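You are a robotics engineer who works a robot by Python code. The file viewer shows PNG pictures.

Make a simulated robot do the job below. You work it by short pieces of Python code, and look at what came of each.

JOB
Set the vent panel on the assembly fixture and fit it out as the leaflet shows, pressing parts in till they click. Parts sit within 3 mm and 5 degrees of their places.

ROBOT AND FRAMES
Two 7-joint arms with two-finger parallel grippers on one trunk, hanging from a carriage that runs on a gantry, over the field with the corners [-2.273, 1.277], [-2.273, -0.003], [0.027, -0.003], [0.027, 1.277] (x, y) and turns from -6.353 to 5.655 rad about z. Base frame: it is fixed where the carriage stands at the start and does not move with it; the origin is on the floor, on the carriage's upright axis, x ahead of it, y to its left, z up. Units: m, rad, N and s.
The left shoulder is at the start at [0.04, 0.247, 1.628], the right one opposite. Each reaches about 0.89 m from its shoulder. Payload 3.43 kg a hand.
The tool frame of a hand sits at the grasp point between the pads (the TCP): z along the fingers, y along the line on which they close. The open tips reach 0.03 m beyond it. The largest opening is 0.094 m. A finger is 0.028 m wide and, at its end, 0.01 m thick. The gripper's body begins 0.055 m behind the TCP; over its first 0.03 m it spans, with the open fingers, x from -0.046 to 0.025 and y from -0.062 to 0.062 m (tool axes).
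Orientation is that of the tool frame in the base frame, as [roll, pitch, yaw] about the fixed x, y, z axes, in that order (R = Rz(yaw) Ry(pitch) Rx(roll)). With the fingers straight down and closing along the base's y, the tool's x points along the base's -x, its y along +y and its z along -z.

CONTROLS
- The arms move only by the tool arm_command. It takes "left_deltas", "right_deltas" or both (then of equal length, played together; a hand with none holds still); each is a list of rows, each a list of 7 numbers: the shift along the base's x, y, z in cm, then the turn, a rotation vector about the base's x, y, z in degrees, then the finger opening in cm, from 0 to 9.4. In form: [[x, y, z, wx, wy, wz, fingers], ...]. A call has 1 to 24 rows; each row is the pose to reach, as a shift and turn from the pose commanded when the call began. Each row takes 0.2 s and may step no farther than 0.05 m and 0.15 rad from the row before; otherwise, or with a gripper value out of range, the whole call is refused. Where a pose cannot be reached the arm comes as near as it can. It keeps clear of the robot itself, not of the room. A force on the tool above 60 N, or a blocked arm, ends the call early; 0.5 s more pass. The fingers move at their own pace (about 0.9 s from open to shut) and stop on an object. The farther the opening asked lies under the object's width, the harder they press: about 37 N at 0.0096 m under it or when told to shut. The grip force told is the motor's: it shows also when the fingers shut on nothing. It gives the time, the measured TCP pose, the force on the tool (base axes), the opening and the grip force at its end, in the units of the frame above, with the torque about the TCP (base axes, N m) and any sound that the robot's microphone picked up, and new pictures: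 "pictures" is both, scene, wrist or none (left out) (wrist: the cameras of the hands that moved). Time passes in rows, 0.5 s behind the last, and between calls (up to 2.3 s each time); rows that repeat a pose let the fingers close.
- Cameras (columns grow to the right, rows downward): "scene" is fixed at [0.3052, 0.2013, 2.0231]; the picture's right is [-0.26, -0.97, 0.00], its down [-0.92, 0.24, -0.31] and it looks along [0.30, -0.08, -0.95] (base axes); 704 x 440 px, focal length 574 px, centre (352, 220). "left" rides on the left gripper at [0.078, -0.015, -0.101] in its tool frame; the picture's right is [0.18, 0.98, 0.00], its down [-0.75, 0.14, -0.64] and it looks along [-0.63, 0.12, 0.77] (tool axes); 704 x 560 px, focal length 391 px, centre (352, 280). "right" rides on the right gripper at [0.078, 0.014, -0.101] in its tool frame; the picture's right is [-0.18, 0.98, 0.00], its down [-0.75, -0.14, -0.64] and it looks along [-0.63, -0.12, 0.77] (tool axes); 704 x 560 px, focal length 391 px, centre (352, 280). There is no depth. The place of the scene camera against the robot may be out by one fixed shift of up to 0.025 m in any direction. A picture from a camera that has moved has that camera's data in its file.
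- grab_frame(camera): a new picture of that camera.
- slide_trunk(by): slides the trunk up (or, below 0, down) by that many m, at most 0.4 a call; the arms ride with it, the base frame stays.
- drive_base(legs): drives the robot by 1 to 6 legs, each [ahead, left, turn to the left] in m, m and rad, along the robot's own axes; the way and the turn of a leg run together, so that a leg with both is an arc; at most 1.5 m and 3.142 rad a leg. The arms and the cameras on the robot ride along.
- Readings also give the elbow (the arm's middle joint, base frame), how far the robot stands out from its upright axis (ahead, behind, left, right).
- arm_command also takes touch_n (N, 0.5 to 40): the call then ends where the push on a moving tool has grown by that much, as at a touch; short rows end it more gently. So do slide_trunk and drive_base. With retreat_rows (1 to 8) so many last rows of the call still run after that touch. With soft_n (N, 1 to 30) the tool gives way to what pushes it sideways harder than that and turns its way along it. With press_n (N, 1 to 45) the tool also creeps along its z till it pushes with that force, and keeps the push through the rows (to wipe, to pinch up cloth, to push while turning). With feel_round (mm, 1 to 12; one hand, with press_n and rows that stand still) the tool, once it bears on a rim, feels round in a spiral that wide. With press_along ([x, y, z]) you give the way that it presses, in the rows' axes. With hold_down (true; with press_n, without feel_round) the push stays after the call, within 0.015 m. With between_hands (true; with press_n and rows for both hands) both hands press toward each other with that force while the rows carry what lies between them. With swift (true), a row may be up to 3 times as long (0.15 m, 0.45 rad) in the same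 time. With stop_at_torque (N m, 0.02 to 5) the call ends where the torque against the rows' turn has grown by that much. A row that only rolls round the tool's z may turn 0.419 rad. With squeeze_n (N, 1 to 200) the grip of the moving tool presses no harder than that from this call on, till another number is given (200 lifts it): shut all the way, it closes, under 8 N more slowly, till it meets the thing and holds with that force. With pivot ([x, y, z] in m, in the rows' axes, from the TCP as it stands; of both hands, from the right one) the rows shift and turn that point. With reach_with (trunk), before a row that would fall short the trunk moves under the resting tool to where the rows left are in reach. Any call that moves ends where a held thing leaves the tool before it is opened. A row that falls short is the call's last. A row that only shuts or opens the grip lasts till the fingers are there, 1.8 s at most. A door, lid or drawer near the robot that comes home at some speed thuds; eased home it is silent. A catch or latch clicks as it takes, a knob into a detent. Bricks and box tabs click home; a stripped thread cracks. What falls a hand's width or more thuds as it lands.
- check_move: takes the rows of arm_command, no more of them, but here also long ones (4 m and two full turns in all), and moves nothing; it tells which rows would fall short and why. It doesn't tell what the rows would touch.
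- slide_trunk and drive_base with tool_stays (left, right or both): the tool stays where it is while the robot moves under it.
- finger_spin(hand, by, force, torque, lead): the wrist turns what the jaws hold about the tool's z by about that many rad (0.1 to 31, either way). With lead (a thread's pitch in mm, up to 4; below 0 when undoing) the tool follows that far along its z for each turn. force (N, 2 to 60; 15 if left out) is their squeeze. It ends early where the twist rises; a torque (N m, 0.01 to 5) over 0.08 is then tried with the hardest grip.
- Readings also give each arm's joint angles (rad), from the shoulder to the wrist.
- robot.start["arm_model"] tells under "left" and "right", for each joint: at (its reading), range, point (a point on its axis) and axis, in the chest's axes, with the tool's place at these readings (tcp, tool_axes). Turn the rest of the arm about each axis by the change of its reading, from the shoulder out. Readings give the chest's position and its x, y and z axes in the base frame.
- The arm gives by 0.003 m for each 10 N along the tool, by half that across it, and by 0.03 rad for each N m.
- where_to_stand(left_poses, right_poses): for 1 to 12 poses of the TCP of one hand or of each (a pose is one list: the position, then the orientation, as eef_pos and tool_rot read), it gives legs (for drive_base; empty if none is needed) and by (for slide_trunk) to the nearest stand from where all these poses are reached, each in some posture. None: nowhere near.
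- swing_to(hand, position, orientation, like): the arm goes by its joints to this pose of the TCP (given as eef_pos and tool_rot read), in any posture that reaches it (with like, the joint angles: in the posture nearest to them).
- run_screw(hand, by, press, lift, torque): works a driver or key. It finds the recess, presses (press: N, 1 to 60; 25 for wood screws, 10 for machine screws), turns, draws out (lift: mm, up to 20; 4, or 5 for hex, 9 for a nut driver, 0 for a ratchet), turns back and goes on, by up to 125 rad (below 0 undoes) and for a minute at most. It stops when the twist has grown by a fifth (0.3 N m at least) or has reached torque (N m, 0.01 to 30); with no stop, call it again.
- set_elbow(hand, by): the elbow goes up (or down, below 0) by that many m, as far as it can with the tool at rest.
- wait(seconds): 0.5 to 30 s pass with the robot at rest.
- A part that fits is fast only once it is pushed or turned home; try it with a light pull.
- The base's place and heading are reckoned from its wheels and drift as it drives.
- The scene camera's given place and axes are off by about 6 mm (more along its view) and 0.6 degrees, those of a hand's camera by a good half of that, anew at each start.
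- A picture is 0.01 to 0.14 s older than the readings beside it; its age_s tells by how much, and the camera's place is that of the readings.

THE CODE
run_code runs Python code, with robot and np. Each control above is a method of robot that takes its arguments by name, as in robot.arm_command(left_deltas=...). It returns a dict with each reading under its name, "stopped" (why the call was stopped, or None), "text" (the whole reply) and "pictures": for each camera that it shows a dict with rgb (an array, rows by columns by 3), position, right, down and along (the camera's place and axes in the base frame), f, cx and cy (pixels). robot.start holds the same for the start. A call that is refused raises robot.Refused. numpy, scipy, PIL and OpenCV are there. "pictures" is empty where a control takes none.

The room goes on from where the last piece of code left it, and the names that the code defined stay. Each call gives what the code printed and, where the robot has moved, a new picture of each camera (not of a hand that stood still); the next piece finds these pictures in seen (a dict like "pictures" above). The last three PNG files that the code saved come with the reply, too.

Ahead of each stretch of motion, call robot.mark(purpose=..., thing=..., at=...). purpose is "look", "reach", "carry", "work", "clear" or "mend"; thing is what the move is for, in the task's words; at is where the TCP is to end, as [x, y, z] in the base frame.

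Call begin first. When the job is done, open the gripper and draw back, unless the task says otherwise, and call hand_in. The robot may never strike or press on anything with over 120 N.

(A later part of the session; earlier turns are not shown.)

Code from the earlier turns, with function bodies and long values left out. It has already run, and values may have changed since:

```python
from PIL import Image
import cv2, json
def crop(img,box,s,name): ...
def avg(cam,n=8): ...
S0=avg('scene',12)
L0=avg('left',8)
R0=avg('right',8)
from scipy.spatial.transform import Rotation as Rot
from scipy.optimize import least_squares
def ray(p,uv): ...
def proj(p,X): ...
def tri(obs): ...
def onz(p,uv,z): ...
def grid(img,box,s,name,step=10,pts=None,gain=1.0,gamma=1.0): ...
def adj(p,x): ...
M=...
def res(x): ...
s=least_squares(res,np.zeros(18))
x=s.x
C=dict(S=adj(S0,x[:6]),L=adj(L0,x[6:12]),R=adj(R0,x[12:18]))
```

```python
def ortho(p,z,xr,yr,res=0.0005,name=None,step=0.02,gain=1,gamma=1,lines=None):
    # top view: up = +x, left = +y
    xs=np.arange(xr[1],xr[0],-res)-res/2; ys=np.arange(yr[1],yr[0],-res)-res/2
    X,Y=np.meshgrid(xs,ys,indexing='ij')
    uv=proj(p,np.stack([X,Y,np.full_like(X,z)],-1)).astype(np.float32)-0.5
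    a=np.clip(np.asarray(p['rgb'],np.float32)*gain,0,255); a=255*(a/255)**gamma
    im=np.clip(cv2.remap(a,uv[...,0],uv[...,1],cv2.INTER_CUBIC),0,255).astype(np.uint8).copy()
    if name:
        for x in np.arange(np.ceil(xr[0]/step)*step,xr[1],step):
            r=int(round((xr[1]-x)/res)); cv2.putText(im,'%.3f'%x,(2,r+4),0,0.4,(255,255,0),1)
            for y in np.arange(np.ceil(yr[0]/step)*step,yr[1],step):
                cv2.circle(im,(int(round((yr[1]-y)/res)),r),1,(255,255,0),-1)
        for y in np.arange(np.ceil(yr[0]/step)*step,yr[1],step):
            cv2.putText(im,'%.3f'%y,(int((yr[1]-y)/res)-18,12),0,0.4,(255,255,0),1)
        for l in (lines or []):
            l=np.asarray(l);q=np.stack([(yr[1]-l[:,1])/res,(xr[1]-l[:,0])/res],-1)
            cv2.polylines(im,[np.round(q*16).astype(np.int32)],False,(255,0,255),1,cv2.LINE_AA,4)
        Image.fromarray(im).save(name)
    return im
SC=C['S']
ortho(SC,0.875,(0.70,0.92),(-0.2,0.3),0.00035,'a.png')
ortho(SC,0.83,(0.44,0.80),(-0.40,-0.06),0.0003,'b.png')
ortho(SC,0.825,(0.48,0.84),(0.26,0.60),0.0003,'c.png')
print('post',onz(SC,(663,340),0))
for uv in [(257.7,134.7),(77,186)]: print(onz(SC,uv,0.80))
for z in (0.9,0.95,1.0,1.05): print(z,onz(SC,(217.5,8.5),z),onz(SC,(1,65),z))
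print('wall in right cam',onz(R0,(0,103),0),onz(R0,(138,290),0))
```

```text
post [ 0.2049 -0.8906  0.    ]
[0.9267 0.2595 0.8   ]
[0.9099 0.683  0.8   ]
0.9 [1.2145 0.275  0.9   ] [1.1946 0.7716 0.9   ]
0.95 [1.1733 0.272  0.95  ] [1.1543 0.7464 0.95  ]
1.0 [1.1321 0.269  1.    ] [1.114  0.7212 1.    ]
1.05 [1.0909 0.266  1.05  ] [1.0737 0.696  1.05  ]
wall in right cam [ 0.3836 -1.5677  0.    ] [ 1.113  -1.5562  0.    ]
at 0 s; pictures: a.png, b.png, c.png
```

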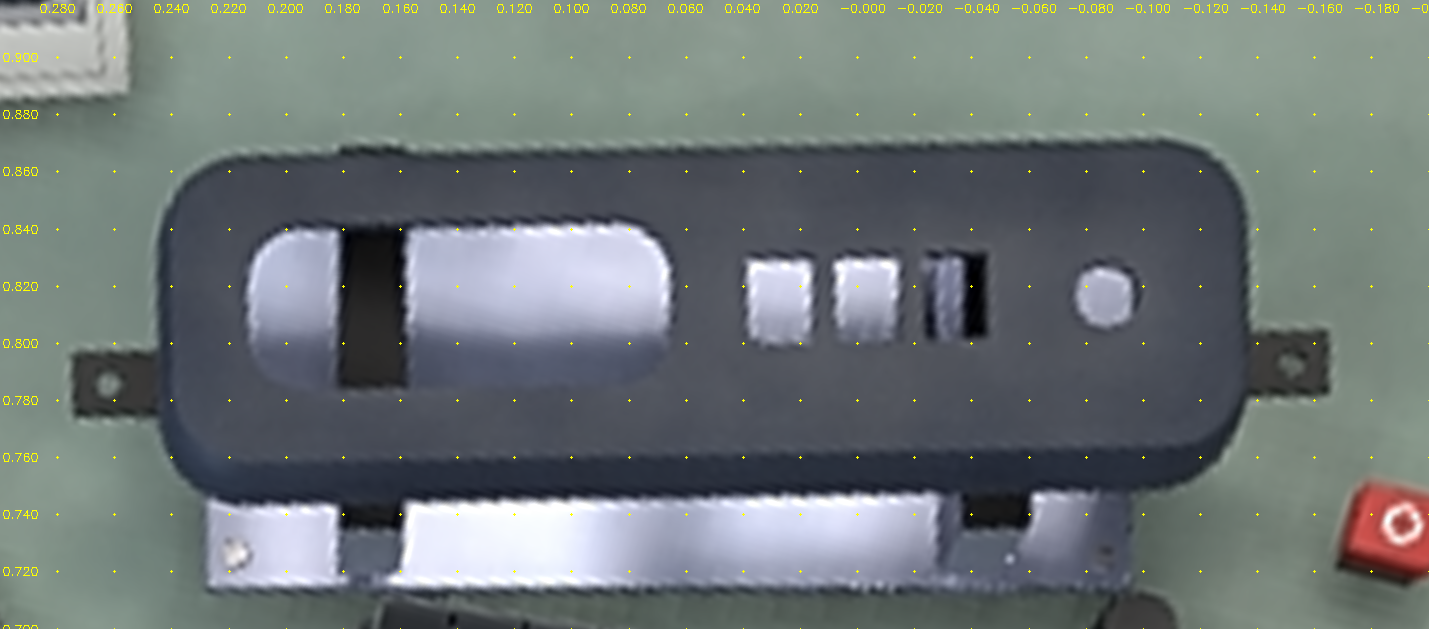

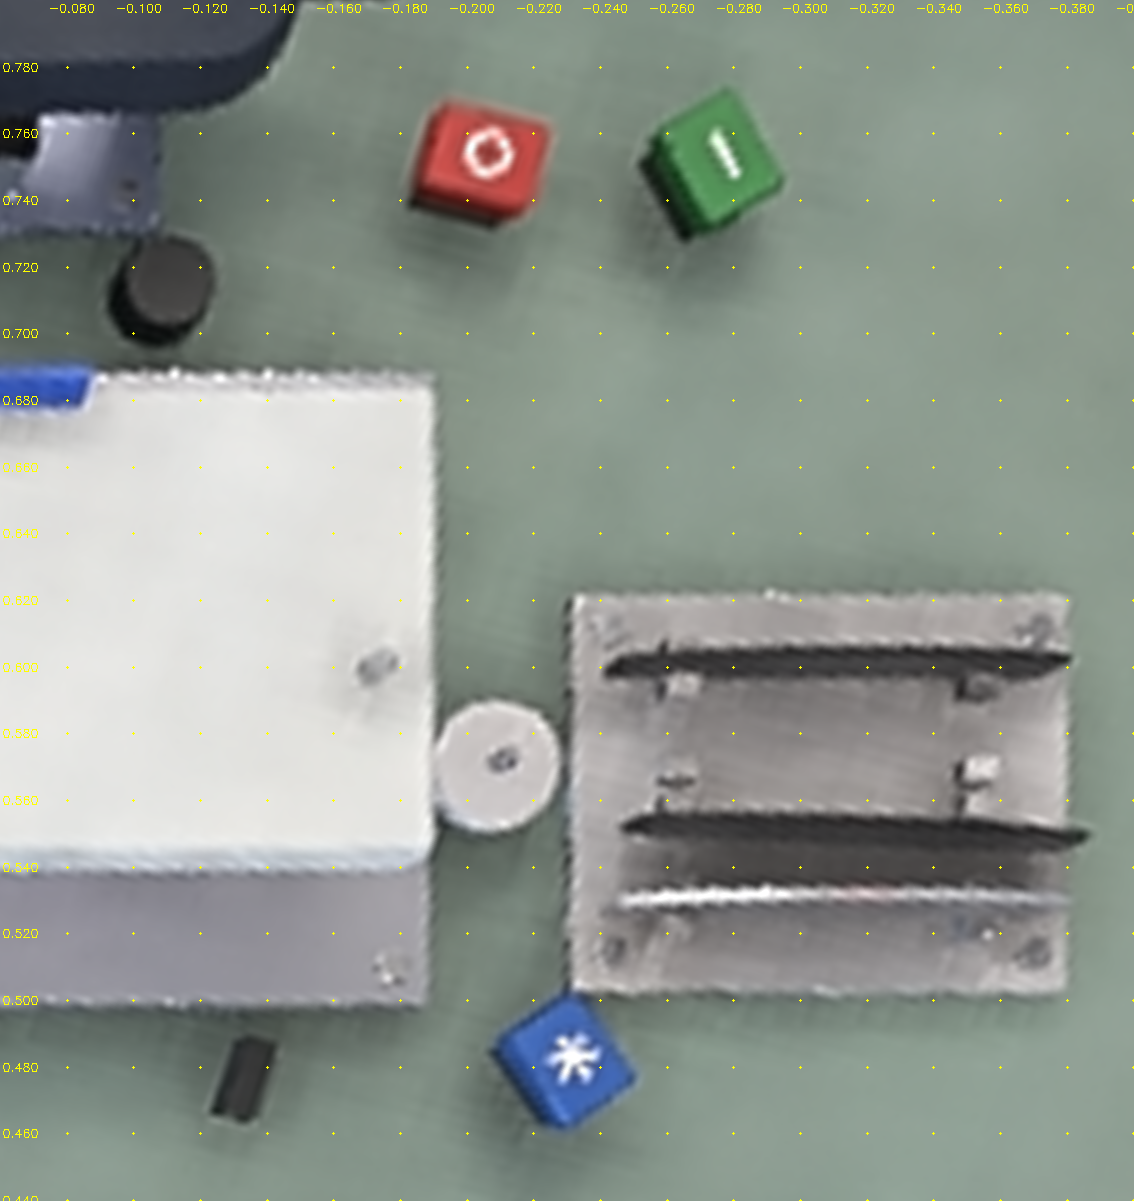

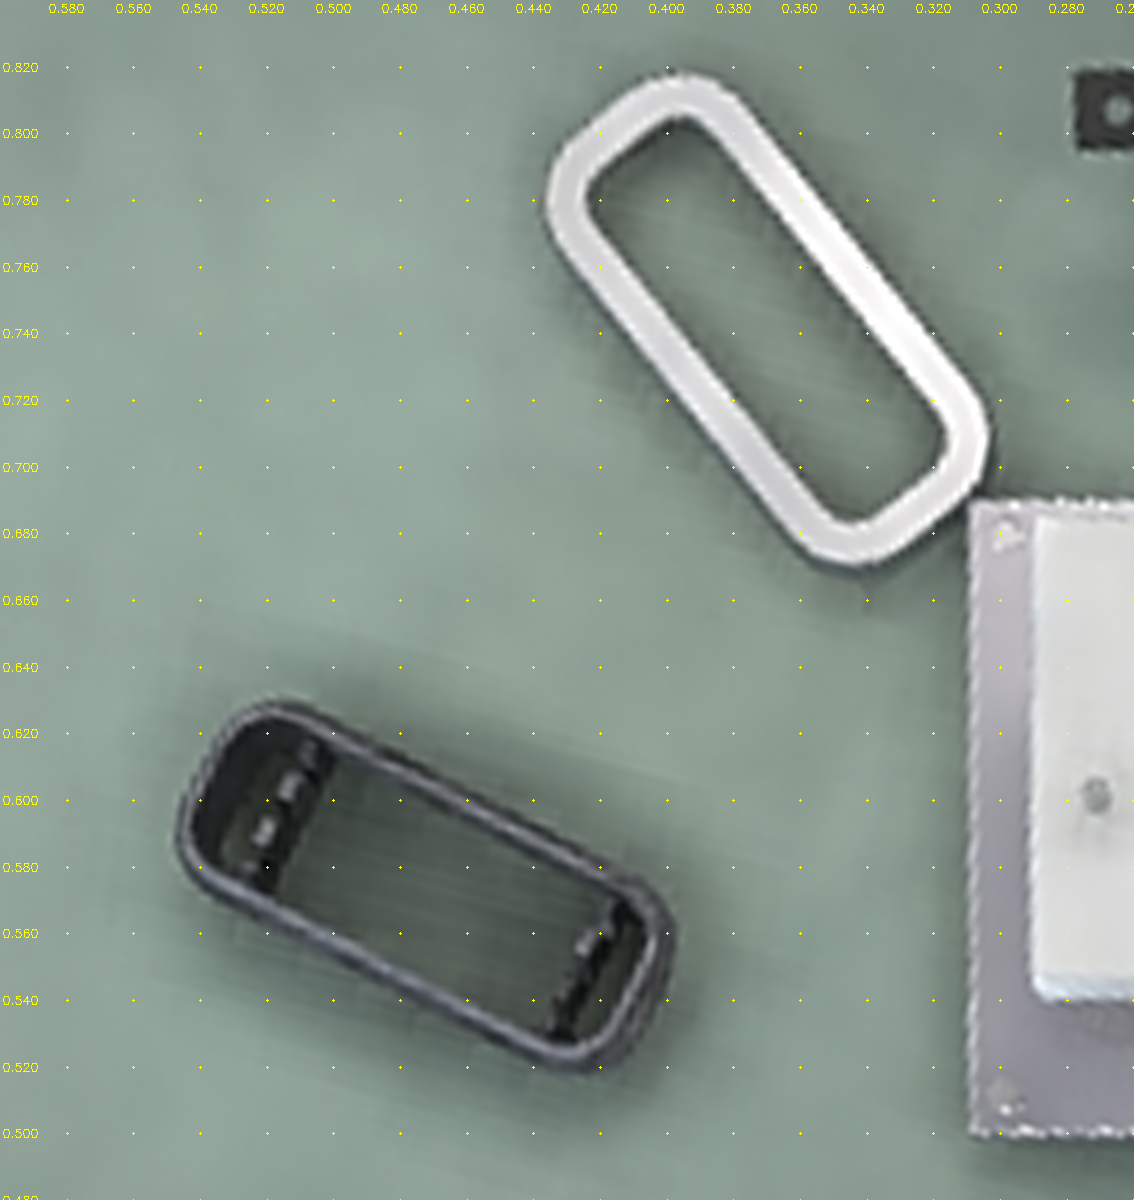

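```python
AM=robot.start['arm_model']
def fk(q,h='left'):
    m=AM[h];R=np.eye(3);t=np.zeros(3)
    for i in range(7):
        a=np.array(m['axis'][i]);a/=np.linalg.norm(a);p=np.array(m['point'][i])
        Ri=Rot.from_rotvec(a*(q[i]-m['at'][i])).as_matrix()
        t=t+R@(p-Ri@p);R=R@Ri
        if i==2: el=R@np.array(m['point'][3])+t
    return R@np.array(m['tcp'])+t,R@np.array(m['tool_axes']).T,el
RD=np.diag([-1.,1,-1])
def Rz(a): return Rot.from_euler('z',a,degrees=True).as_matrix()
def Rt(yaw): return Rz(yaw)@RD
rng=np.array(AM['left']['range'])
def ik(p,R,base,q0=None):
    B=Rz(base[2]);pc=B.T@(np.array(p)-[base[0],base[1],base[3]]);Rc=B.T@R
    q0=np.array(AM['left']['at'] if q0 is None else q0);mid=rng.mean(1);half=(rng[:,1]-rng[:,0])/2
    def f(q):
        t,Rr,_=fk(q);return np.r_[(t-pc)*1000,Rot.from_matrix(Rr@Rc.T).as_rotvec()*300,((q-mid)/half)**4*1.0]
    s=least_squares(f,q0,bounds=(rng[:,0],rng[:,1]),max_nfev=60)
    return s.x,np.linalg.norm(s.fun[:6]),np.minimum(s.x-rng[:,0],rng[:,1]-s.x).min(),B@fk(s.x)[2]+[base[0],base[1],base[3]]
targets={'panel':((0.765,0.10,0.89),-90),'pplace':((0.56,0.10,0.93),-90),'phigh':((0.56,0.10,1.0),-90),'hous':((0.575,0.47,0.845),-117),'ring':((0.75,0.37,0.835),-140),'vent':((0.6,0.14,0.95),-90),'venth':((0.6,0.14,1.02),-90),'vane':((0.55,-0.31,0.86),-90),'slider':((0.48,-0.135,0.84),-15),'red':((0.755,-0.208,0.85),-103),'green':((0.755,-0.278,0.85),-65),'blue':((0.483,-0.23,0.85),-55),'knob':((0.715,-0.11,0.84),-90),'dialp':((0.6,-0.08,0.97),-90)}
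for base in [(0.025,0.0,-50,1.35),(0.025,0.0,-60,1.37),(0.025,0.0,-40,1.33)]:
    print(base)
    for n,(p,yw) in targets.items():
        q,e,m,el=ik(p,Rt(yw),base);print('  %-7s'%n,q.round(2),'%.1f %.2f'%(e,m),el.round(2))
def eul(R): return Rot.from_matrix(R).as_euler('xyz').tolist()
print(robot.where_to_stand(left_poses=[list(p)+eul(Rt(y)) for n,(p,y) in targets.items() if n not in('vent','pplace')])['text'])
```

```text
(0.025, 0.0, -50, 1.35)
  panel   [ 0.3   0.29  0.82  1.32 -0.17 -1.73 -1.39] 0.0 0.27 [0.4  0.12 1.05]
  pplace  [-0.21  0.01  0.62  2.12  0.35 -1.97 -1.63] 0.0 0.03 [0.23 0.18 1.01]
  phigh   [-0.12 -0.12  0.78  2.26 -0.   -2.01 -1.49] 36.3 0.00 [0.21 0.13 1.01]
  hous    [-0.02  0.33  1.86  1.31 -0.89 -1.67 -2.13] 0.0 0.33 [0.34 0.23 1.04]
  ring    [ 0.02  0.75  1.2   0.68 -0.97 -1.28 -1.92] 0.0 0.50 [0.44 0.28 1.12]
  vent    [-0.02 -0.03  0.91  2.05  0.   -2.01 -1.61] 3.6 0.00 [0.26 0.13 1.01]
  venth   [-0.03 -0.03  0.91  2.18 -0.   -2.01 -1.61] 49.7 0.00 [0.26 0.13 1.01]
  vane    [ 0.5  -0.01  0.04  1.11 -0.69 -1.62 -0.04] 0.0 0.39 [ 0.36 -0.02  1.07]
  slider  [-0.09  0.08 -0.11  1.81  0.46 -1.72  0.27] 0.0 0.28 [0.26 0.14 1.01]
  red     [ 0.81  0.27  0.15  0.52 -0.34 -1.35 -0.9 ] 0.0 0.48 [ 0.48 -0.01  1.15]
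  green   [ 1.02  0.18  0.11  0.18  0.   -1.18 -0.47] 19.9 0.14 [ 0.48 -0.06  1.2 ]
  blue    [ 0.14  0.03 -0.23  1.58  0.43 -1.73 -0.29] 0.0 0.28 [0.29 0.07 1.02]
  knob    [ 0.46  0.27  0.43  1.01 -0.88 -1.52 -0.32] 0.0 0.48 [0.43 0.07 1.07]
  dialp   [ 0.12  0.05  0.35  1.9   0.   -2.01 -1.05] 11.7 0.00 [0.3  0.09 1.02]
(0.025, 0.0, -60, 1.37)
  panel   [ 0.19  0.3   1.11  1.35 -0.26 -1.71 -1.39] 0.0 0.30 [0.41 0.09 1.06]
  pplace  [-0.3  -0.06  0.81  2.13  0.54 -1.92 -1.84] 0.0 0.09 [0.22 0.16 1.04]
  phigh   [-0.1  -0.19  1.08  2.28 -0.   -2.01 -1.61] 21.9 0.00 [0.21 0.09 1.03]
  hous    [-0.22  0.36  2.07  1.13 -0.98 -1.54 -2.06] 0.0 0.47 [0.34 0.23 1.07]
  ring    [-0.24  0.78  1.44  0.56 -0.92 -1.15 -1.99] 0.0 0.52 [0.46 0.26 1.16]
  vent    [-0.12 -0.04  1.09  2.06  0.22 -1.97 -1.82] 0.0 0.04 [0.26 0.12 1.03]
  venth   [-0.03 -0.08  1.2   2.19 -0.   -2.01 -1.72] 36.8 0.00 [0.26 0.09 1.03]
  vane    [ 0.36  0.05  0.25  1.25 -0.79 -1.63  0.01] 0.0 0.38 [ 0.35 -0.03  1.06]
  slider  [-0.21  0.05  0.05  1.85  0.67 -1.67  0.08] 0.0 0.34 [0.25 0.13 1.03]
  red     [ 0.6   0.42  0.34  0.69 -0.66 -1.35 -0.62] 0.0 0.65 [ 0.48 -0.01  1.14]
  green   [ 0.85  0.32  0.27  0.36 -0.   -1.25 -0.49] 0.0 0.32 [ 0.49 -0.08  1.18]
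  blue    [ 0.01  0.06 -0.06  1.67  0.51 -1.69 -0.36] 0.0 0.32 [0.29 0.07 1.03]
  knob    [ 0.27  0.24  0.69  1.21 -0.57 -1.56 -0.67] 0.0 0.44 [0.4  0.04 1.06]
  dialp   [ 0.02  0.01  0.59  1.99  0.   -2.01 -1.11] 2.4 0.00 [0.29 0.07 1.03]
(0.025, 0.0, -40, 1.33)
  panel   [ 0.45  0.27  0.57  1.22 -0.19 -1.74 -1.31] 0.0 0.27 [0.41 0.14 1.05]
  pplace  [-0.05 -0.03  0.52  2.08  0.   -2.01 -1.39] 3.8 0.00 [0.22 0.16 0.99]
  phigh   [-0.06 -0.04  0.52  2.21 -0.   -2.01 -1.39] 49.9 0.00 [0.22 0.16 0.99]
  hous    [ 0.12  0.29  1.61  1.41 -0.81 -1.75 -2.15] 0.0 0.26 [0.32 0.24 1.02]
  ring    [ 0.28  0.73  0.91  0.7  -0.97 -1.35 -1.87] 0.0 0.50 [0.43 0.3  1.11]
  vent    [ 0.03  0.02  0.64  2.   -0.   -2.01 -1.51] 15.2 0.00 [0.26 0.16 0.99]
  venth   [ 0.03  0.03  0.64  2.12 -0.   -2.01 -1.51] 61.3 0.00 [0.26 0.16 0.99]
  vane    [ 0.7  -0.09 -0.15  0.85 -0.81 -1.54  0.11] 0.0 0.31 [ 0.38 -0.02  1.09]
  slider  [ 0.05  0.06 -0.27  1.73  0.37 -1.77  0.34] 0.0 0.24 [0.26 0.14 0.99]
  red     [ 1.06  0.08  0.05  0.18  0.   -1.22 -1.2 ] 12.5 0.14 [ 0.47 -0.01  1.19]
  green   [ 1.08  0.01  0.01  0.18  0.   -1.18 -0.45] 46.0 0.14 [ 0.46 -0.03  1.2 ]
  blue    [ 0.27 -0.03 -0.39  1.47  0.43 -1.75 -0.3 ] 0.0 0.26 [0.29 0.07 1.01]
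  knob    [ 0.64  0.21  0.18  0.85 -0.8  -1.49 -0.34] 0.0 0.52 [0.43 0.08 1.08]
  dialp   [ 0.26  0.03  0.13  1.79 -0.   -2.01 -1.01] 17.1 0.00 [0.31 0.1  1.01]
legs: [[0.0273, 0.0, 0.0], [0.0, 0.0, -1.047]]
by: -0.5
at 0 s; pictures: scene
```

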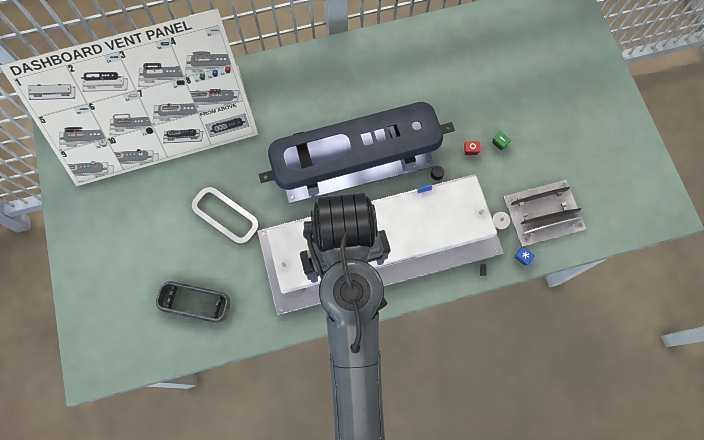

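```python
LOG=[]
def show(r):
    LOG.append(r)
    keep=[l for l in r['text'].split('\n') if not l.startswith(('right_','stands out','chest axes','left_elbow','trunk travel','left_tool_rot'))]
    print(' | '.join(keep))
    if 'left_tool_rot' in r:
        print('   rot dev (deg, about base x,y / yaw):',devs(Rot.from_euler('xyz',r['left_tool_rot']).as_matrix()).round(2))
    return r
def devs(R):
    yaw=np.degrees(np.arctan2(-R[1,0],-R[0,0]))
    v=Rot.from_matrix(R@Rt(yaw).T).as_rotvec(degrees=True);return np.array([v[0],v[1],yaw+v[2]])
def pose(r): return np.array(r['left_eef_pos']),Rot.from_euler('xyz',r['left_tool_rot']).as_matrix()
robot.mark(purpose='reach',thing='vent panel',at=[0.496,0.158,1.168])
r=show(robot.drive_base(legs=[[0.02,0.011,-1.134]],tool_stays='left'))
```

```text
time_s: 0.9 | left_eef_pos: [0.4958, 0.1575, 1.1678] | left_force: [-0.1, -0.1, 0.3] | left_wrist_torque: [0.0, 0.04, 0.0] | left_grip_width: 0.0941 | left_gripper_force: 0.1 | left_joint angles: [0.213, -0.031, -0.192, 1.59, 0.045, -1.805, 0.159] | robot x, y, heading: [-0.0025, -0.0042, -0.013] | chest position: [0.0001, 0.0004, 1.6282] | cut short: leg 1
   rot dev (deg, about base x,y / yaw): [-0.03  0.06 -0.15]
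at 1 s; pictures: scene, right
```

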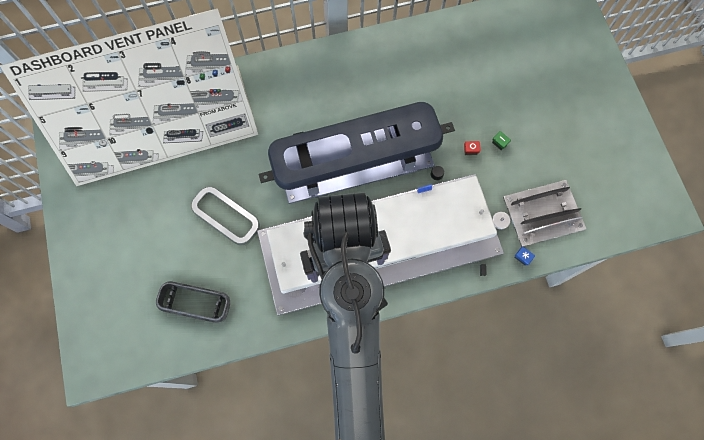

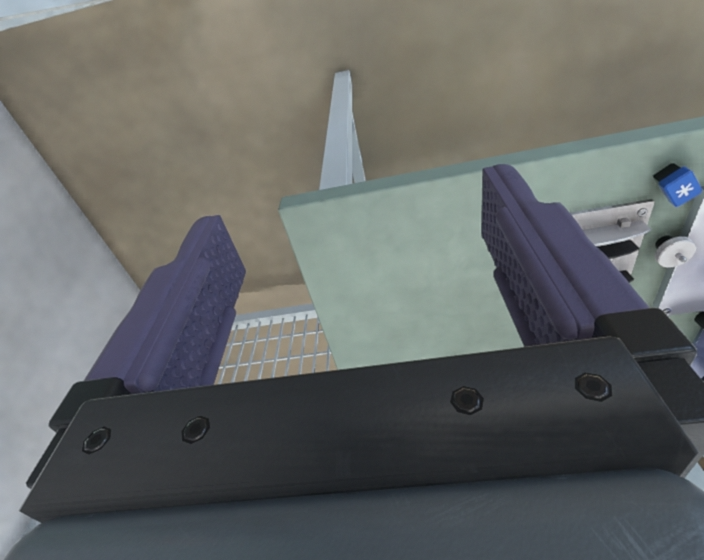

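```python
r=robot.drive_base(legs=[[0.023,0.005,0],[0,0,-1.12]],tool_stays='left');LOG.append(r);print(r['text'])
```

```text
time_s: 1.8
left_eef_pos: [0.4958, 0.157, 1.1666]
left_tool_rot: [-3.141, -0.001, 3.139]
left_force: [-0.5, -0.8, 0.3]
left_wrist_torque: [-0.01, -0.05, 0.01]
left_grip_width: 0.0941
left_gripper_force: 0.1
left_joint angles: [0.197, -0.028, -0.199, 1.609, 0.047, -1.808, 0.164]
left_elbow: [0.1465, 0.2294, 1.3024]
right_eef_pos: [0.3229, -0.5319, 1.0858]
right_tool_rot: [3.142, 0.001, 3.13]
right_force: [0.3, -0.5, -0.5]
right_wrist_torque: [0.02, 0.0, 0.0]
right_grip_width: 0.094
right_gripper_force: 0.1
right_joint angles: [0.012, 0.021, 0.75, 1.595, 0.141, -1.62, -0.892]
right_elbow: [0.0684, -0.2751, 1.29]
trunk travel left (down, up): [-0.781, 0.0]
robot x, y, heading: [0.0086, -0.0012, -0.016]
stands out: [0.534, 0.094, 0.305, 0.591]
chest position: [0.0066, 0.0021, 1.6283]
chest axes: [[0.9999, -0.012, -0.0002], [0.012, 0.9999, 0.0], [0.0002, 0.0, 1.0]]
cut short: leg 1
at 2 s; pictures: scene, right
```

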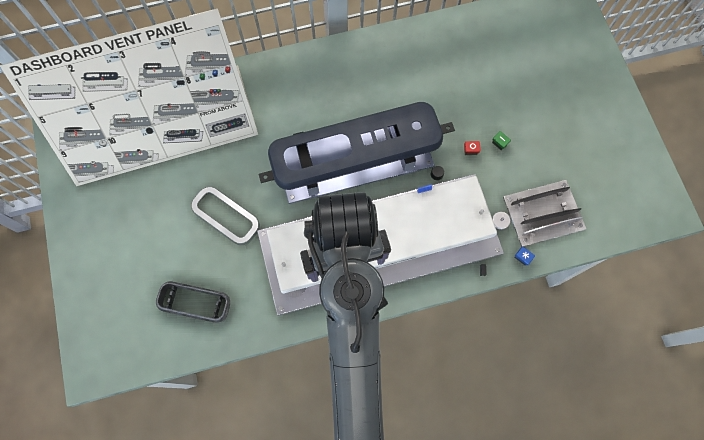

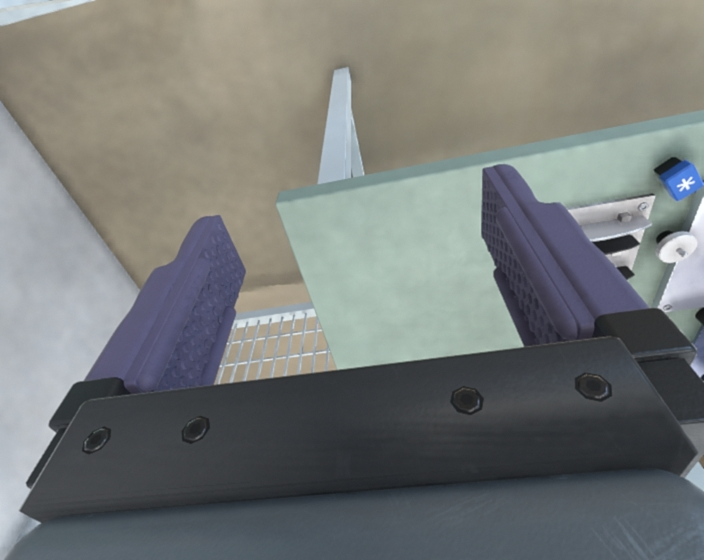

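```python
print(r['stopped'],r.keys(), r.get('cut short'))
print(robot.check_move(left_deltas=[[-2.3,-0.5,0,0,0,0,9.4]])['text'])
print(robot.check_move(left_deltas=[[-5,10,0,0,0,12,9.4],[-15,25,0,0,0,32,9.4],[-43,36,0,0,0,65,9.4]])['text'])
print(robot.check_move(left_deltas=[[25,22,-3,0,-30,0,9.4]])['text'])
```

```text
None dict_keys(['stopped', 'text', 'time_s', 'left_eef_pos', 'left_tool_rot', 'left_force', 'left_wrist_torque', 'left_grip_width', 'left_gripper_force', 'left_joint angles', 'left_elbow', 'right_eef_pos', 'right_tool_rot', 'right_force', 'right_wrist_torque', 'right_grip_width', 'right_gripper_force', 'right_joint angles', 'right_elbow', 'trunk travel left (down, up)', 'robot x, y, heading', 'stands out', 'chest position', 'chest axes', 'cut short', 'pictures']) leg 1
every row is in reach
left hand would fall short: row 2, 3 (row 2: the arm would meet the robot's body; short by 0.065 m and 0.122 rad; another posture of the arm reaches the last pose; with reach_with the robot looks for a place from which the rows are in reach)
every row is in reach
at 2 s; pictures: scene
```

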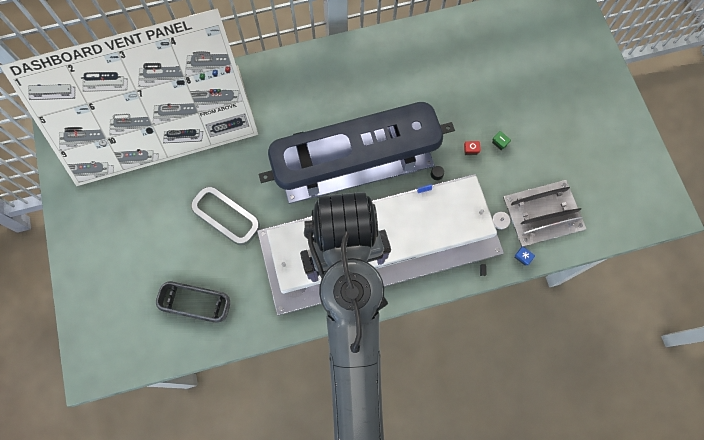

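```python
def Rp(yaw,pitch): return Rz(yaw)@Rot.from_euler('y',-pitch,degrees=True).as_matrix()@RD
def virt(seq,base):
    p0,R0_=pose(LOG[-1]);c=np.array(LOG[-1]['chest position']);A=np.array(LOG[-1]['chest axes']).T
    rows=[]
    for s in seq:
        p,R=s[:2];zs=s[2] if len(s)>2 else base[3]
        B=A@Rz(base[2]).T
        pv=c+B@(np.array(p)-[base[0],base[1],zs]);Rv=B@R
        rows.append(list((pv-p0)*100)+list(Rot.from_matrix(Rv@R0_.T).as_rotvec(degrees=True))+[9.4])
    return robot.check_move(left_deltas=rows)['text']
for base in [(0.02,0.002,-55,1.42),(0.02,0.002,-63,1.42)]:
    print(base)
    print(virt([((0.765,0.10,0.99),Rt(-90)),((0.765,0.10,0.89),Rt(-90)),((0.765,0.1,1.0),Rt(-90)),((0.55,0.1,1.0),Rt(-90)),((0.55,0.1,0.93),Rt(-90)),((0.575,0.47,1.0),Rt(-117)),((0.575,0.47,0.845),Rt(-117)),((0.6,0.14,1.02),Rt(-90)),((0.6,0.14,0.94),Rt(-90)),((0.55,-0.31,0.98),Rt(-90)),((0.55,-0.31,0.86),Rt(-90)),((0.6,0.14,1.0),Rt(-90)),((0.75,0.37,0.835),Rt(-140),1.35)],base))
    print(virt([((0.48,-0.135,0.84),Rt(-15)),((0.6,0.14,1.0),Rt(-90)),((0.755,-0.208,0.95),Rt(-103)),((0.755,-0.208,0.85),Rt(-103),1.35),((0.6,0.0,1.0),Rt(-90)),((0.755,-0.278,0.97),Rt(-65)),((0.755,-0.278,0.85),Rt(-65),1.3)],base))
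```

```text
(0.02, 0.002, -55, 1.42)
left hand would fall short: row 1, 2, 3, 4, 5, 6, 7, 8, 9, 10, 11 (row 1: the arm would meet the robot's body; short by 0.475 m and 0.559 rad; another posture of the arm reaches the last pose; with reach_with the robot looks for a place from which the rows are in reach)
every row is in reach
(0.02, 0.002, -63, 1.42)
left hand would fall short: row 1, 2, 3, 4, 5, 6, 7, 8, 9, 10, 11 (row 1: the arm would meet the robot's body; short by 0.543 m and 0.436 rad; another posture of the arm reaches the last pose; with reach_with the robot looks for a place from which the rows are in reach)
every row is in reach
at 2 s; pictures: scene
```

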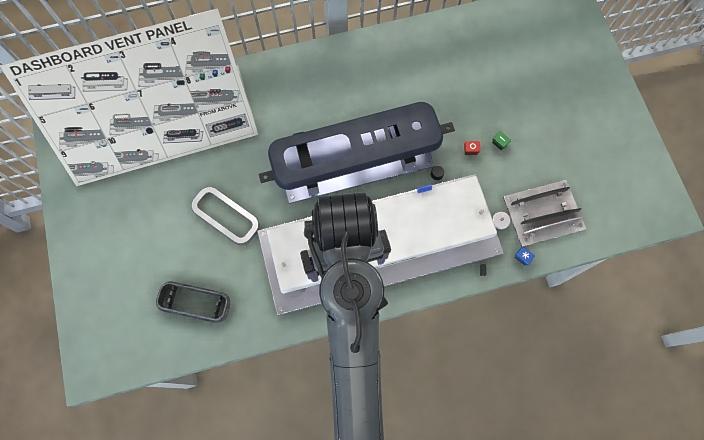

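```python
main=[((0.765,0.10,0.99),Rt(-90)),((0.765,0.10,0.89),Rt(-90)),((0.765,0.1,1.0),Rt(-90)),((0.55,0.1,1.0),Rt(-90)),((0.55,0.1,0.93),Rt(-90)),((0.575,0.47,1.0),Rt(-117)),((0.575,0.47,0.845),Rt(-117)),((0.6,0.14,1.02),Rt(-90)),((0.6,0.14,0.94),Rt(-90)),((0.55,-0.31,0.98),Rt(-90)),((0.55,-0.31,0.86),Rt(-90)),((0.6,0.14,1.0),Rt(-90)),((0.75,0.37,0.835),Rt(-140),1.35)]
for base in [(0.02,0.002,-40,1.40),(0.02,0.002,-55,1.42),(0.02,0.002,-63,1.42)]:
    print(base)
    print(' A',virt(main,base))
    print(' B',virt([((0.6,-0.2,0.9),Rt(-60))]+main,base))
    print(' C',virt([((0.72,-0.1,1.0),Rp(-40,5)),((0.84,0.36,1.06),Rp(0,20))]+main,base))
```

```text
(0.02, 0.002, -40, 1.4)
 A left hand would fall short: row 1, 2, 3, 4, 5, 6, 7, 8, 9, 10, 11 (row 1: the arm would meet the robot's body; short by 0.347 m and 0.768 rad; another posture of the arm reaches the last pose; with reach_with the robot looks for a place from which the rows are in reach)
 B left hand would fall short: row 5, 9 (row 5: joint 6 at its end (1 is at the shoulder); short by 0.048 m and 0.0 rad; another posture of the arm reaches the last pose; with reach_with the robot looks for a place from which the rows are in reach)
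 C left hand would fall short: row 6, 10 (row 6: joint 6 at its end (1 is at the shoulder); short by 0.051 m and 0.0 rad; another posture of the arm reaches the last pose; with reach_with the robot looks for a place from which the rows are in reach)
(0.02, 0.002, -55, 1.42)
 A left hand would fall short: row 1, 2, 3, 4, 5, 6, 7, 8, 9, 10, 11 (row 1: the arm would meet the robot's body; short by 0.475 m and 0.559 rad; another posture of the arm reaches the last pose; with reach_with the robot looks for a place from which the rows are in reach)
 B left hand would fall short: row 5, 9 (row 5: the arm would meet the robot's body; short by 0.019 m and 0.0 rad; another posture of the arm reaches the last pose; with reach_with the robot looks for a place from which the rows are in reach)
 C left hand would fall short: row 1, 2, 3, 4, 5, 6, 7, 8, 9, 10, 11, 12, 13 (row 1: the arm would meet the robot's body; short by 0.209 m and 0.157 rad; another posture of the arm reaches the last pose; with reach_with the robot looks for a place from which the rows are in reach)
(0.02, 0.002, -63, 1.42)
 A left hand would fall short: row 1, 2, 3, 4, 5, 6, 7, 8, 9, 10, 11 (row 1: the arm would meet the robot's body; short by 0.543 m and 0.436 rad; another posture of the arm reaches the last pose; with reach_with the robot looks for a place from which the rows are in reach)
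 B left hand would fall short: row 5, 9 (row 5: the arm would meet the robot's body; short by 0.01 m and 0.0 rad; another posture of the arm reaches the last pose; with reach_with the robot looks for a place from which the rows are in reach)
Traceback (most recent call last):
  File "code12", line 7, in <module>
    print(' C',virt([((0.72,-0.1,1.0),Rp(-40,5)),((0.84,0.36,1.06),Rp(0,20))]+main,base))
               ~~~~^^^^^^^^^^^^^^^^^^^^^^^^^^^^^^^^^^^^^^^^^^^^^^^^^^^^^^^^^^^^^^^^^^^^^
  File "code11", line 11, in virt
    return robot.check_move(left_deltas=rows)['text']
           ~~~~~~~~~~~~~~~~^^^^^^^^^^^^^^^^^^
Refused: row 15 goes too far
at 2 s; pictures: scene
```

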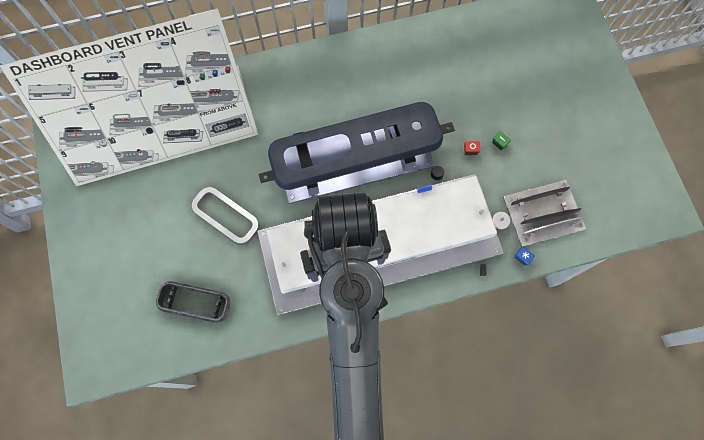

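```python
def virt2(seq):
    p0,R0_=pose(LOG[-1]);c=np.array(LOG[-1]['chest position']);A=np.array(LOG[-1]['chest axes']).T
    rows=[]
    for p,R,base in seq:
        B=A@Rz(base[2]).T
        pv=c+B@(np.array(p)-[base[0],base[1],base[3]]);Rv=B@R
        rows.append(list((pv-p0)*100)+list(Rot.from_matrix(Rv@R0_.T).as_rotvec(degrees=True))+[9.4])
    return robot.check_move(left_deltas=rows)['text']
pL=(0.765,0.33,1.135);RL=Rp(0,25)
bb=lambda h,z=1.628:(0.02,0.002,h,z)
print(virt2([(pL,RL,(0.0066,0.002,-0.7,1.628))]+[(pL,RL,bb(h)) for h in (-1,-15,-30,-45,-66)]+[((0.87,0.38,1.08),Rp(0,25),bb(-66)),((0.765,0.12,1.15),Rt(-90),bb(-66)),((0.765,0.12,0.98),Rt(-90),bb(-66,1.46))]+[(s[0],s[1],bb(-66,1.46)) for s in main[1:9]]))
CAMT=dict(position=np.array([0.078,-0.015,-0.101]))
_p,_R=pose(robot.start)
for k in('right','down','along'):CAMT[k]=_R.T@L0[k]
def vcam(p,R):
    q={k:R@v for k,v in CAMT.items()};q['position']=q['position']+p;q.update(f=390.9,cx=352.,cy=280.);return q
LF=np.array([[0.927,0.26,0.8],[0.91,0.683,0.8],[1.074,0.696,1.05],[1.09,0.266,1.05]])
print(proj(vcam(pL,RL),LF))
print(proj(vcam((0.87,0.38,1.08),Rp(0,25)),LF))
```

```text
left hand would fall short: row 1, 7, 8 (row 1: the arm is stretched; short by 0.022 m and 0.035 rad; another posture of the arm reaches the last pose; with reach_with the robot looks for a place from which the rows are in reach)
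[[286.3091  43.0882]
 [660.2953 108.2652]
 [606.6217 360.3909]
 [256.3308 319.2598]]
[[208.6484 -60.7094]
 [735.2607  40.7344]
 [654.729  386.7752]
 [176.6415 332.9349]]
at 2 s; pictures: scene
```

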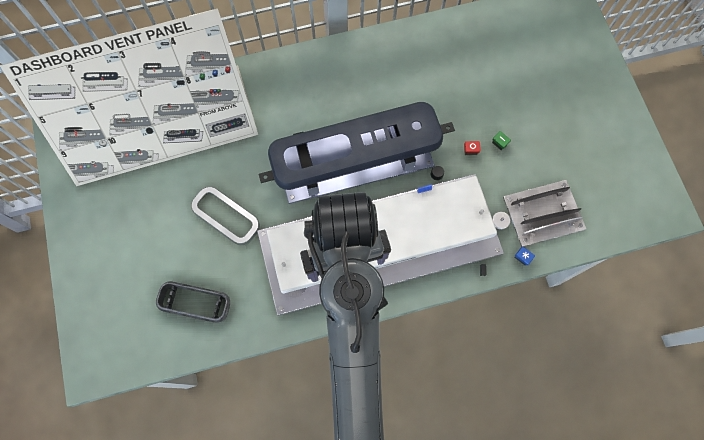

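```python
pL=(0.70,0.30,1.23);RL=Rp(0,20)
print(virt2([(pL,RL,(0.0066,0.002,-0.7,1.628))]+[(pL,RL,bb(h)) for h in (-1,-15,-30,-45,-66)]+[(pL,RL,bb(-66,1.46)),((0.86,0.38,1.075),Rp(0,20),bb(-66,1.46)),((0.78,0.15,1.02),Rt(-90),bb(-66,1.46))]+[(s[0],s[1],bb(-66,1.46)) for s in main[1:9]]))
print(proj(vcam((0.86,0.38,1.075),Rp(0,20)),LF))
print(proj(vcam((0.7,0.3,1.06),Rp(0,20)),LF))
from scipy.spatial.transform import Slerp
from scipy.ndimage import gaussian_filter1d
CMD={'p':np.array([0.4958,0.1573,1.1672]),'R':Rt(-0.15),'g':9.4}
def rows_for(wps,v=0.2,w=35,rnd=0.015,nmin=3):
    """wps: list of (p,R,g) (None keeps). smooth, eased rows"""
    P=[CMD['p']];Rs=[CMD['R']];G=[CMD['g']]
    for p,R,g in wps:
        P.append(P[-1] if p is None else np.array(p,float));Rs.append(Rs[-1] if R is None else R);G.append(G[-1] if g is None else g)
    P=np.array(P);RR=Rot.from_matrix(np.array(Rs))
    d=[max(np.linalg.norm(P[i+1]-P[i])/v,np.degrees((RR[i+1]*RR[i].inv()).magnitude())/w,1e-3) for i in range(len(P)-1)]
    T=np.r_[0,np.cumsum(d)];N=801;tt=np.linspace(0,T[-1],N)
    rv=(Slerp(T,RR)(tt)*RR[0].inv()).as_rotvec(degrees=True)
    A=np.c_[np.stack([np.interp(tt,T,P[:,k]-P[0,k])*100 for k in range(3)],1),rv,np.interp(tt,T,G)]
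    if len(P)>2 and rnd>0:
        sg=min(rnd/v/T[-1]*N,150);pad=N-1
        B=np.r_[2*A[0]-A[pad:0:-1],A,2*A[-1]-A[-2:-pad-2:-1]]
        A[:,:6]=gaussian_filter1d(B,sg,axis=0)[pad:pad+N,:6]
    n=max(nmin,int(np.ceil(T[-1]/0.2))+2);n=min(n,24)
    k=np.arange(n)+0.5;sp=np.minimum(1,np.minimum(k,n-k)/2.0);s=np.cumsum(sp)/sp.sum()
    rows=np.stack([np.interp(s*T[-1],tt,A[:,j]) for j in range(7)],1);rows[:,6]=np.clip(rows[:,6],0,9.4)
    return rows,(P[-1],Rs[-1],G[-1])
def go(wps,v=0.2,w=35,rnd=0.015,nmin=3,hold=0,check=True,quiet=False,**kw):
    rows,end=rows_for(wps,v,w,rnd,nmin)
    rows=rows.tolist();rows+= [rows[-1]]*min(hold,24-len(rows))
    if check:
        t=robot.check_move(left_deltas=rows)['text']
        if 'every row' not in t: raise RuntimeError(t)
    r=robot.arm_command(left_deltas=rows,**kw)
    (LOG.append if quiet else show)(r)
    CMD['p'],CMD['R'],CMD['g']=end
    if r['stopped']: CMD['p']=pose(r)[0]; print('   STOPPED:',r['stopped'])
    elif not quiet: print('   meas-cmd mm',((pose(r)[0]-CMD['p'])*1000).round(1))
    return r
V={'L0':L0};L0['rd']=robot.start
def snap(name,n=4):
    q=avg('left',n);q['rd']=LOG[-1];V[name]=q;return q
```

```text
left hand would fall short: row 7, 12 (row 7: the arm would meet the robot's body; short by 0.093 m and 0.0 rad; another posture of the arm reaches the last pose; with reach_with the robot looks for a place from which the rows are in reach)
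[[211.9771  -2.262 ]
 [699.42    84.9198]
 [650.6755 415.0051]
 [171.6088 365.9385]]
[[298.6708 174.0726]
 [640.4764 223.592 ]
 [607.0303 457.9557]
 [267.868  426.9738]]
at 2 s; pictures: scene
```

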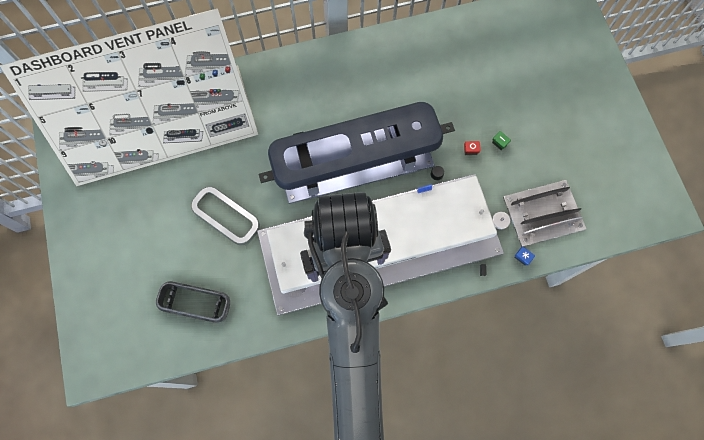

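```python
robot.mark(purpose='look',thing='leaflet',at=[0.86,0.38,1.075])
r=go([((0.71,0.30,1.24),Rp(0,22),None)],v=0.2)
snap('v1')
r=robot.drive_base(legs=[[0.016,0.001,0],[0,0,-1.07]],tool_stays='left');LOG.append(r);print(r['text'])
```

```text
time_s: 4.0 | left_eef_pos: [0.7102, 0.2989, 1.2379] | left_force: [0.1, -0.7, -0.8] | left_wrist_torque: [0.02, 0.04, -0.03] | left_grip_width: 0.0941 | left_gripper_force: 0.0 | left_joint angles: [0.656, 0.045, 0.12, 1.098, -0.058, -1.375, -0.059] | left joints allow a turn about the tool's z of: [5.411, -5.585] | robot x, y, heading: [0.0085, -0.0012, -0.016] | chest position: [0.0067, 0.0021, 1.6283]
   rot dev (deg, about base x,y / yaw): [ -0.37 -21.83  -0.21]
   meas-cmd mm [ 0.2 -1.1 -2.1]
time_s: 13.6
left_eef_pos: [0.7096, 0.2973, 1.2375]
left_tool_rot: [-3.137, 0.389, 3.138]
left_force: [0.2, -0.6, -0.2]
left_wrist_torque: [-0.03, 0.01, -0.04]
left_grip_width: 0.0941
left_gripper_force: 0.1
left_joint angles: [0.229, 0.206, 1.754, 1.791, -0.122, -1.656, -0.593]
left_elbow: [0.3769, 0.0675, 1.3095]
right_eef_pos: [-0.294, -0.5316, 1.0864]
right_tool_rot: [3.142, 0.0, 2.058]
right_force: [-0.5, 0.0, -0.1]
right_wrist_torque: [-0.01, 0.0, 0.01]
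right_grip_width: 0.094
right_gripper_force: 0.1
right_joint angles: [0.012, 0.021, 0.75, 1.595, 0.141, -1.62, -0.892]
right_elbow: [-0.1888, -0.1835, 1.2871]
trunk travel left (down, up): [-0.781, 0.0]
robot x, y, heading: [0.0224, 0.0039, -1.083]
stands out: [0.378, 0.094, 0.793, 0.591]
chest position: [0.0223, 0.0026, 1.628]
chest axes: [[0.4675, -0.884, 0.0], [0.884, 0.4675, 0.0], [0.0, 0.0, 1.0]]
at 14 s; pictures: scene, right, left
```

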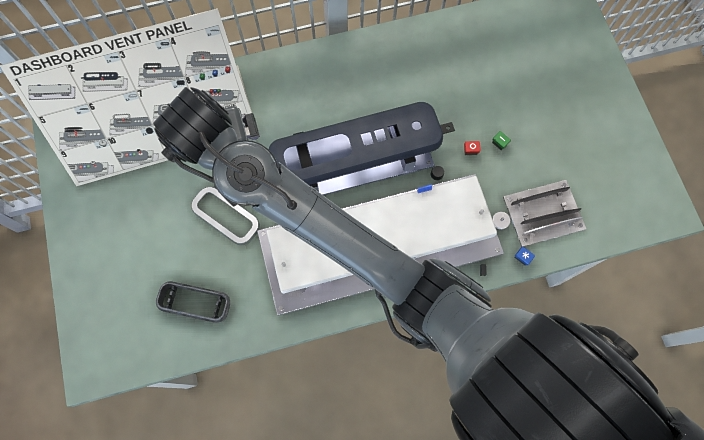

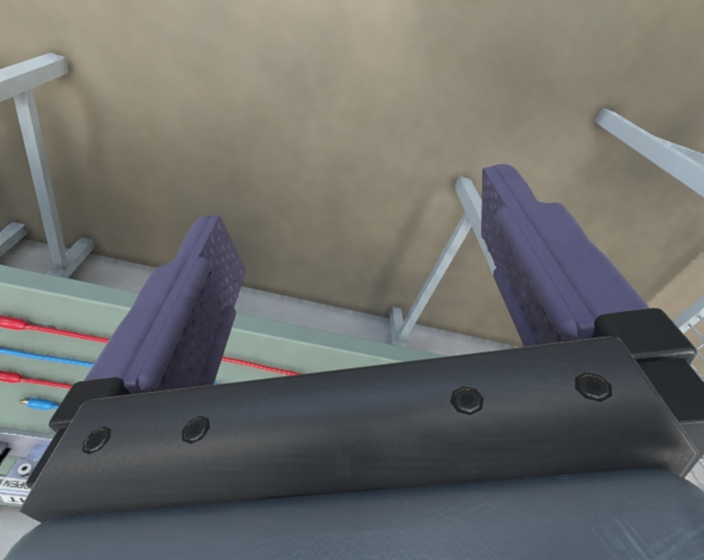

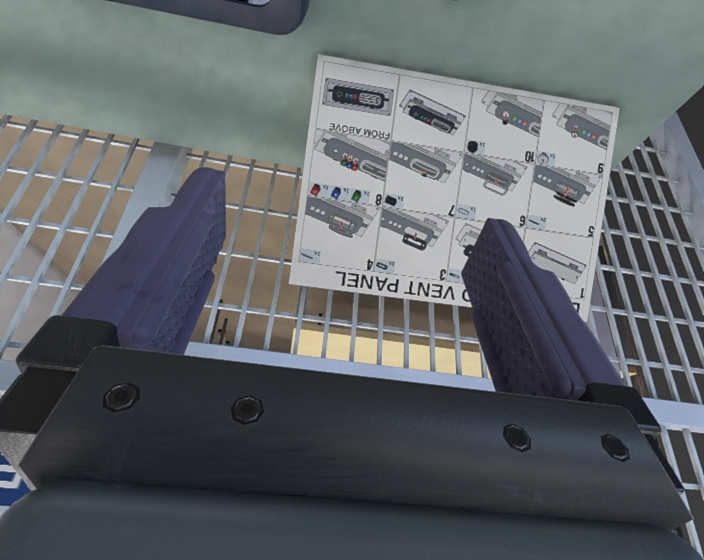

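```python
snap('v2');RA=seen['right']
r=show(robot.slide_trunk(by=-0.16))
CMD['p'],CMD['R']=pose(r)
snap('v3');RB=robot.grab_frame(camera='right')['pictures']['right']
r=go([((0.86,0.385,1.075),Rp(0,22),None)],v=0.2)
q=snap('v4',8)
Image.fromarray(np.rot90(q['rgb'],2).astype(np.uint8)).crop((0,160,704,560)).resize((1584,900),Image.LANCZOS).save('a.png')
```

```text
time_s: 16.1 | left_eef_pos: [0.7103, 0.2957, 1.0794] | left_force: [0.3, 0.0, 0.4] | left_wrist_torque: [-0.04, -0.01, 0.02] | left_grip_width: 0.0941 | left_gripper_force: 0.1 | left_joint angles: [0.229, 0.206, 1.751, 1.792, -0.115, -1.656, -0.599] | robot x, y, heading: [0.0224, 0.0039, -1.083] | chest position: [0.0237, 0.0023, 1.4685]
   rot dev (deg, about base x,y / yaw): [ -0.34 -22.29  -0.26]
time_s: 17.9 | left_eef_pos: [0.8598, 0.3868, 1.0726] | left_force: [-0.1, 0.6, 0.6] | left_wrist_torque: [0.02, 0.02, 0.01] | left_grip_width: 0.0941 | left_gripper_force: 0.1 | left_joint angles: [0.105, 0.74, 1.728, 0.96, -0.066, -1.372, -0.571] | left joints allow a turn about the tool's z of: [4.538, -5.934] | robot x, y, heading: [0.0224, 0.0039, -1.083] | chest position: [0.0238, 0.0023, 1.4685]
   rot dev (deg, about base x,y / yaw): [  0.09 -21.66   0.15]
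   meas-cmd mm [-0.2  1.8 -2.4]
at 18 s; pictures: scene, right, left, a.png
```

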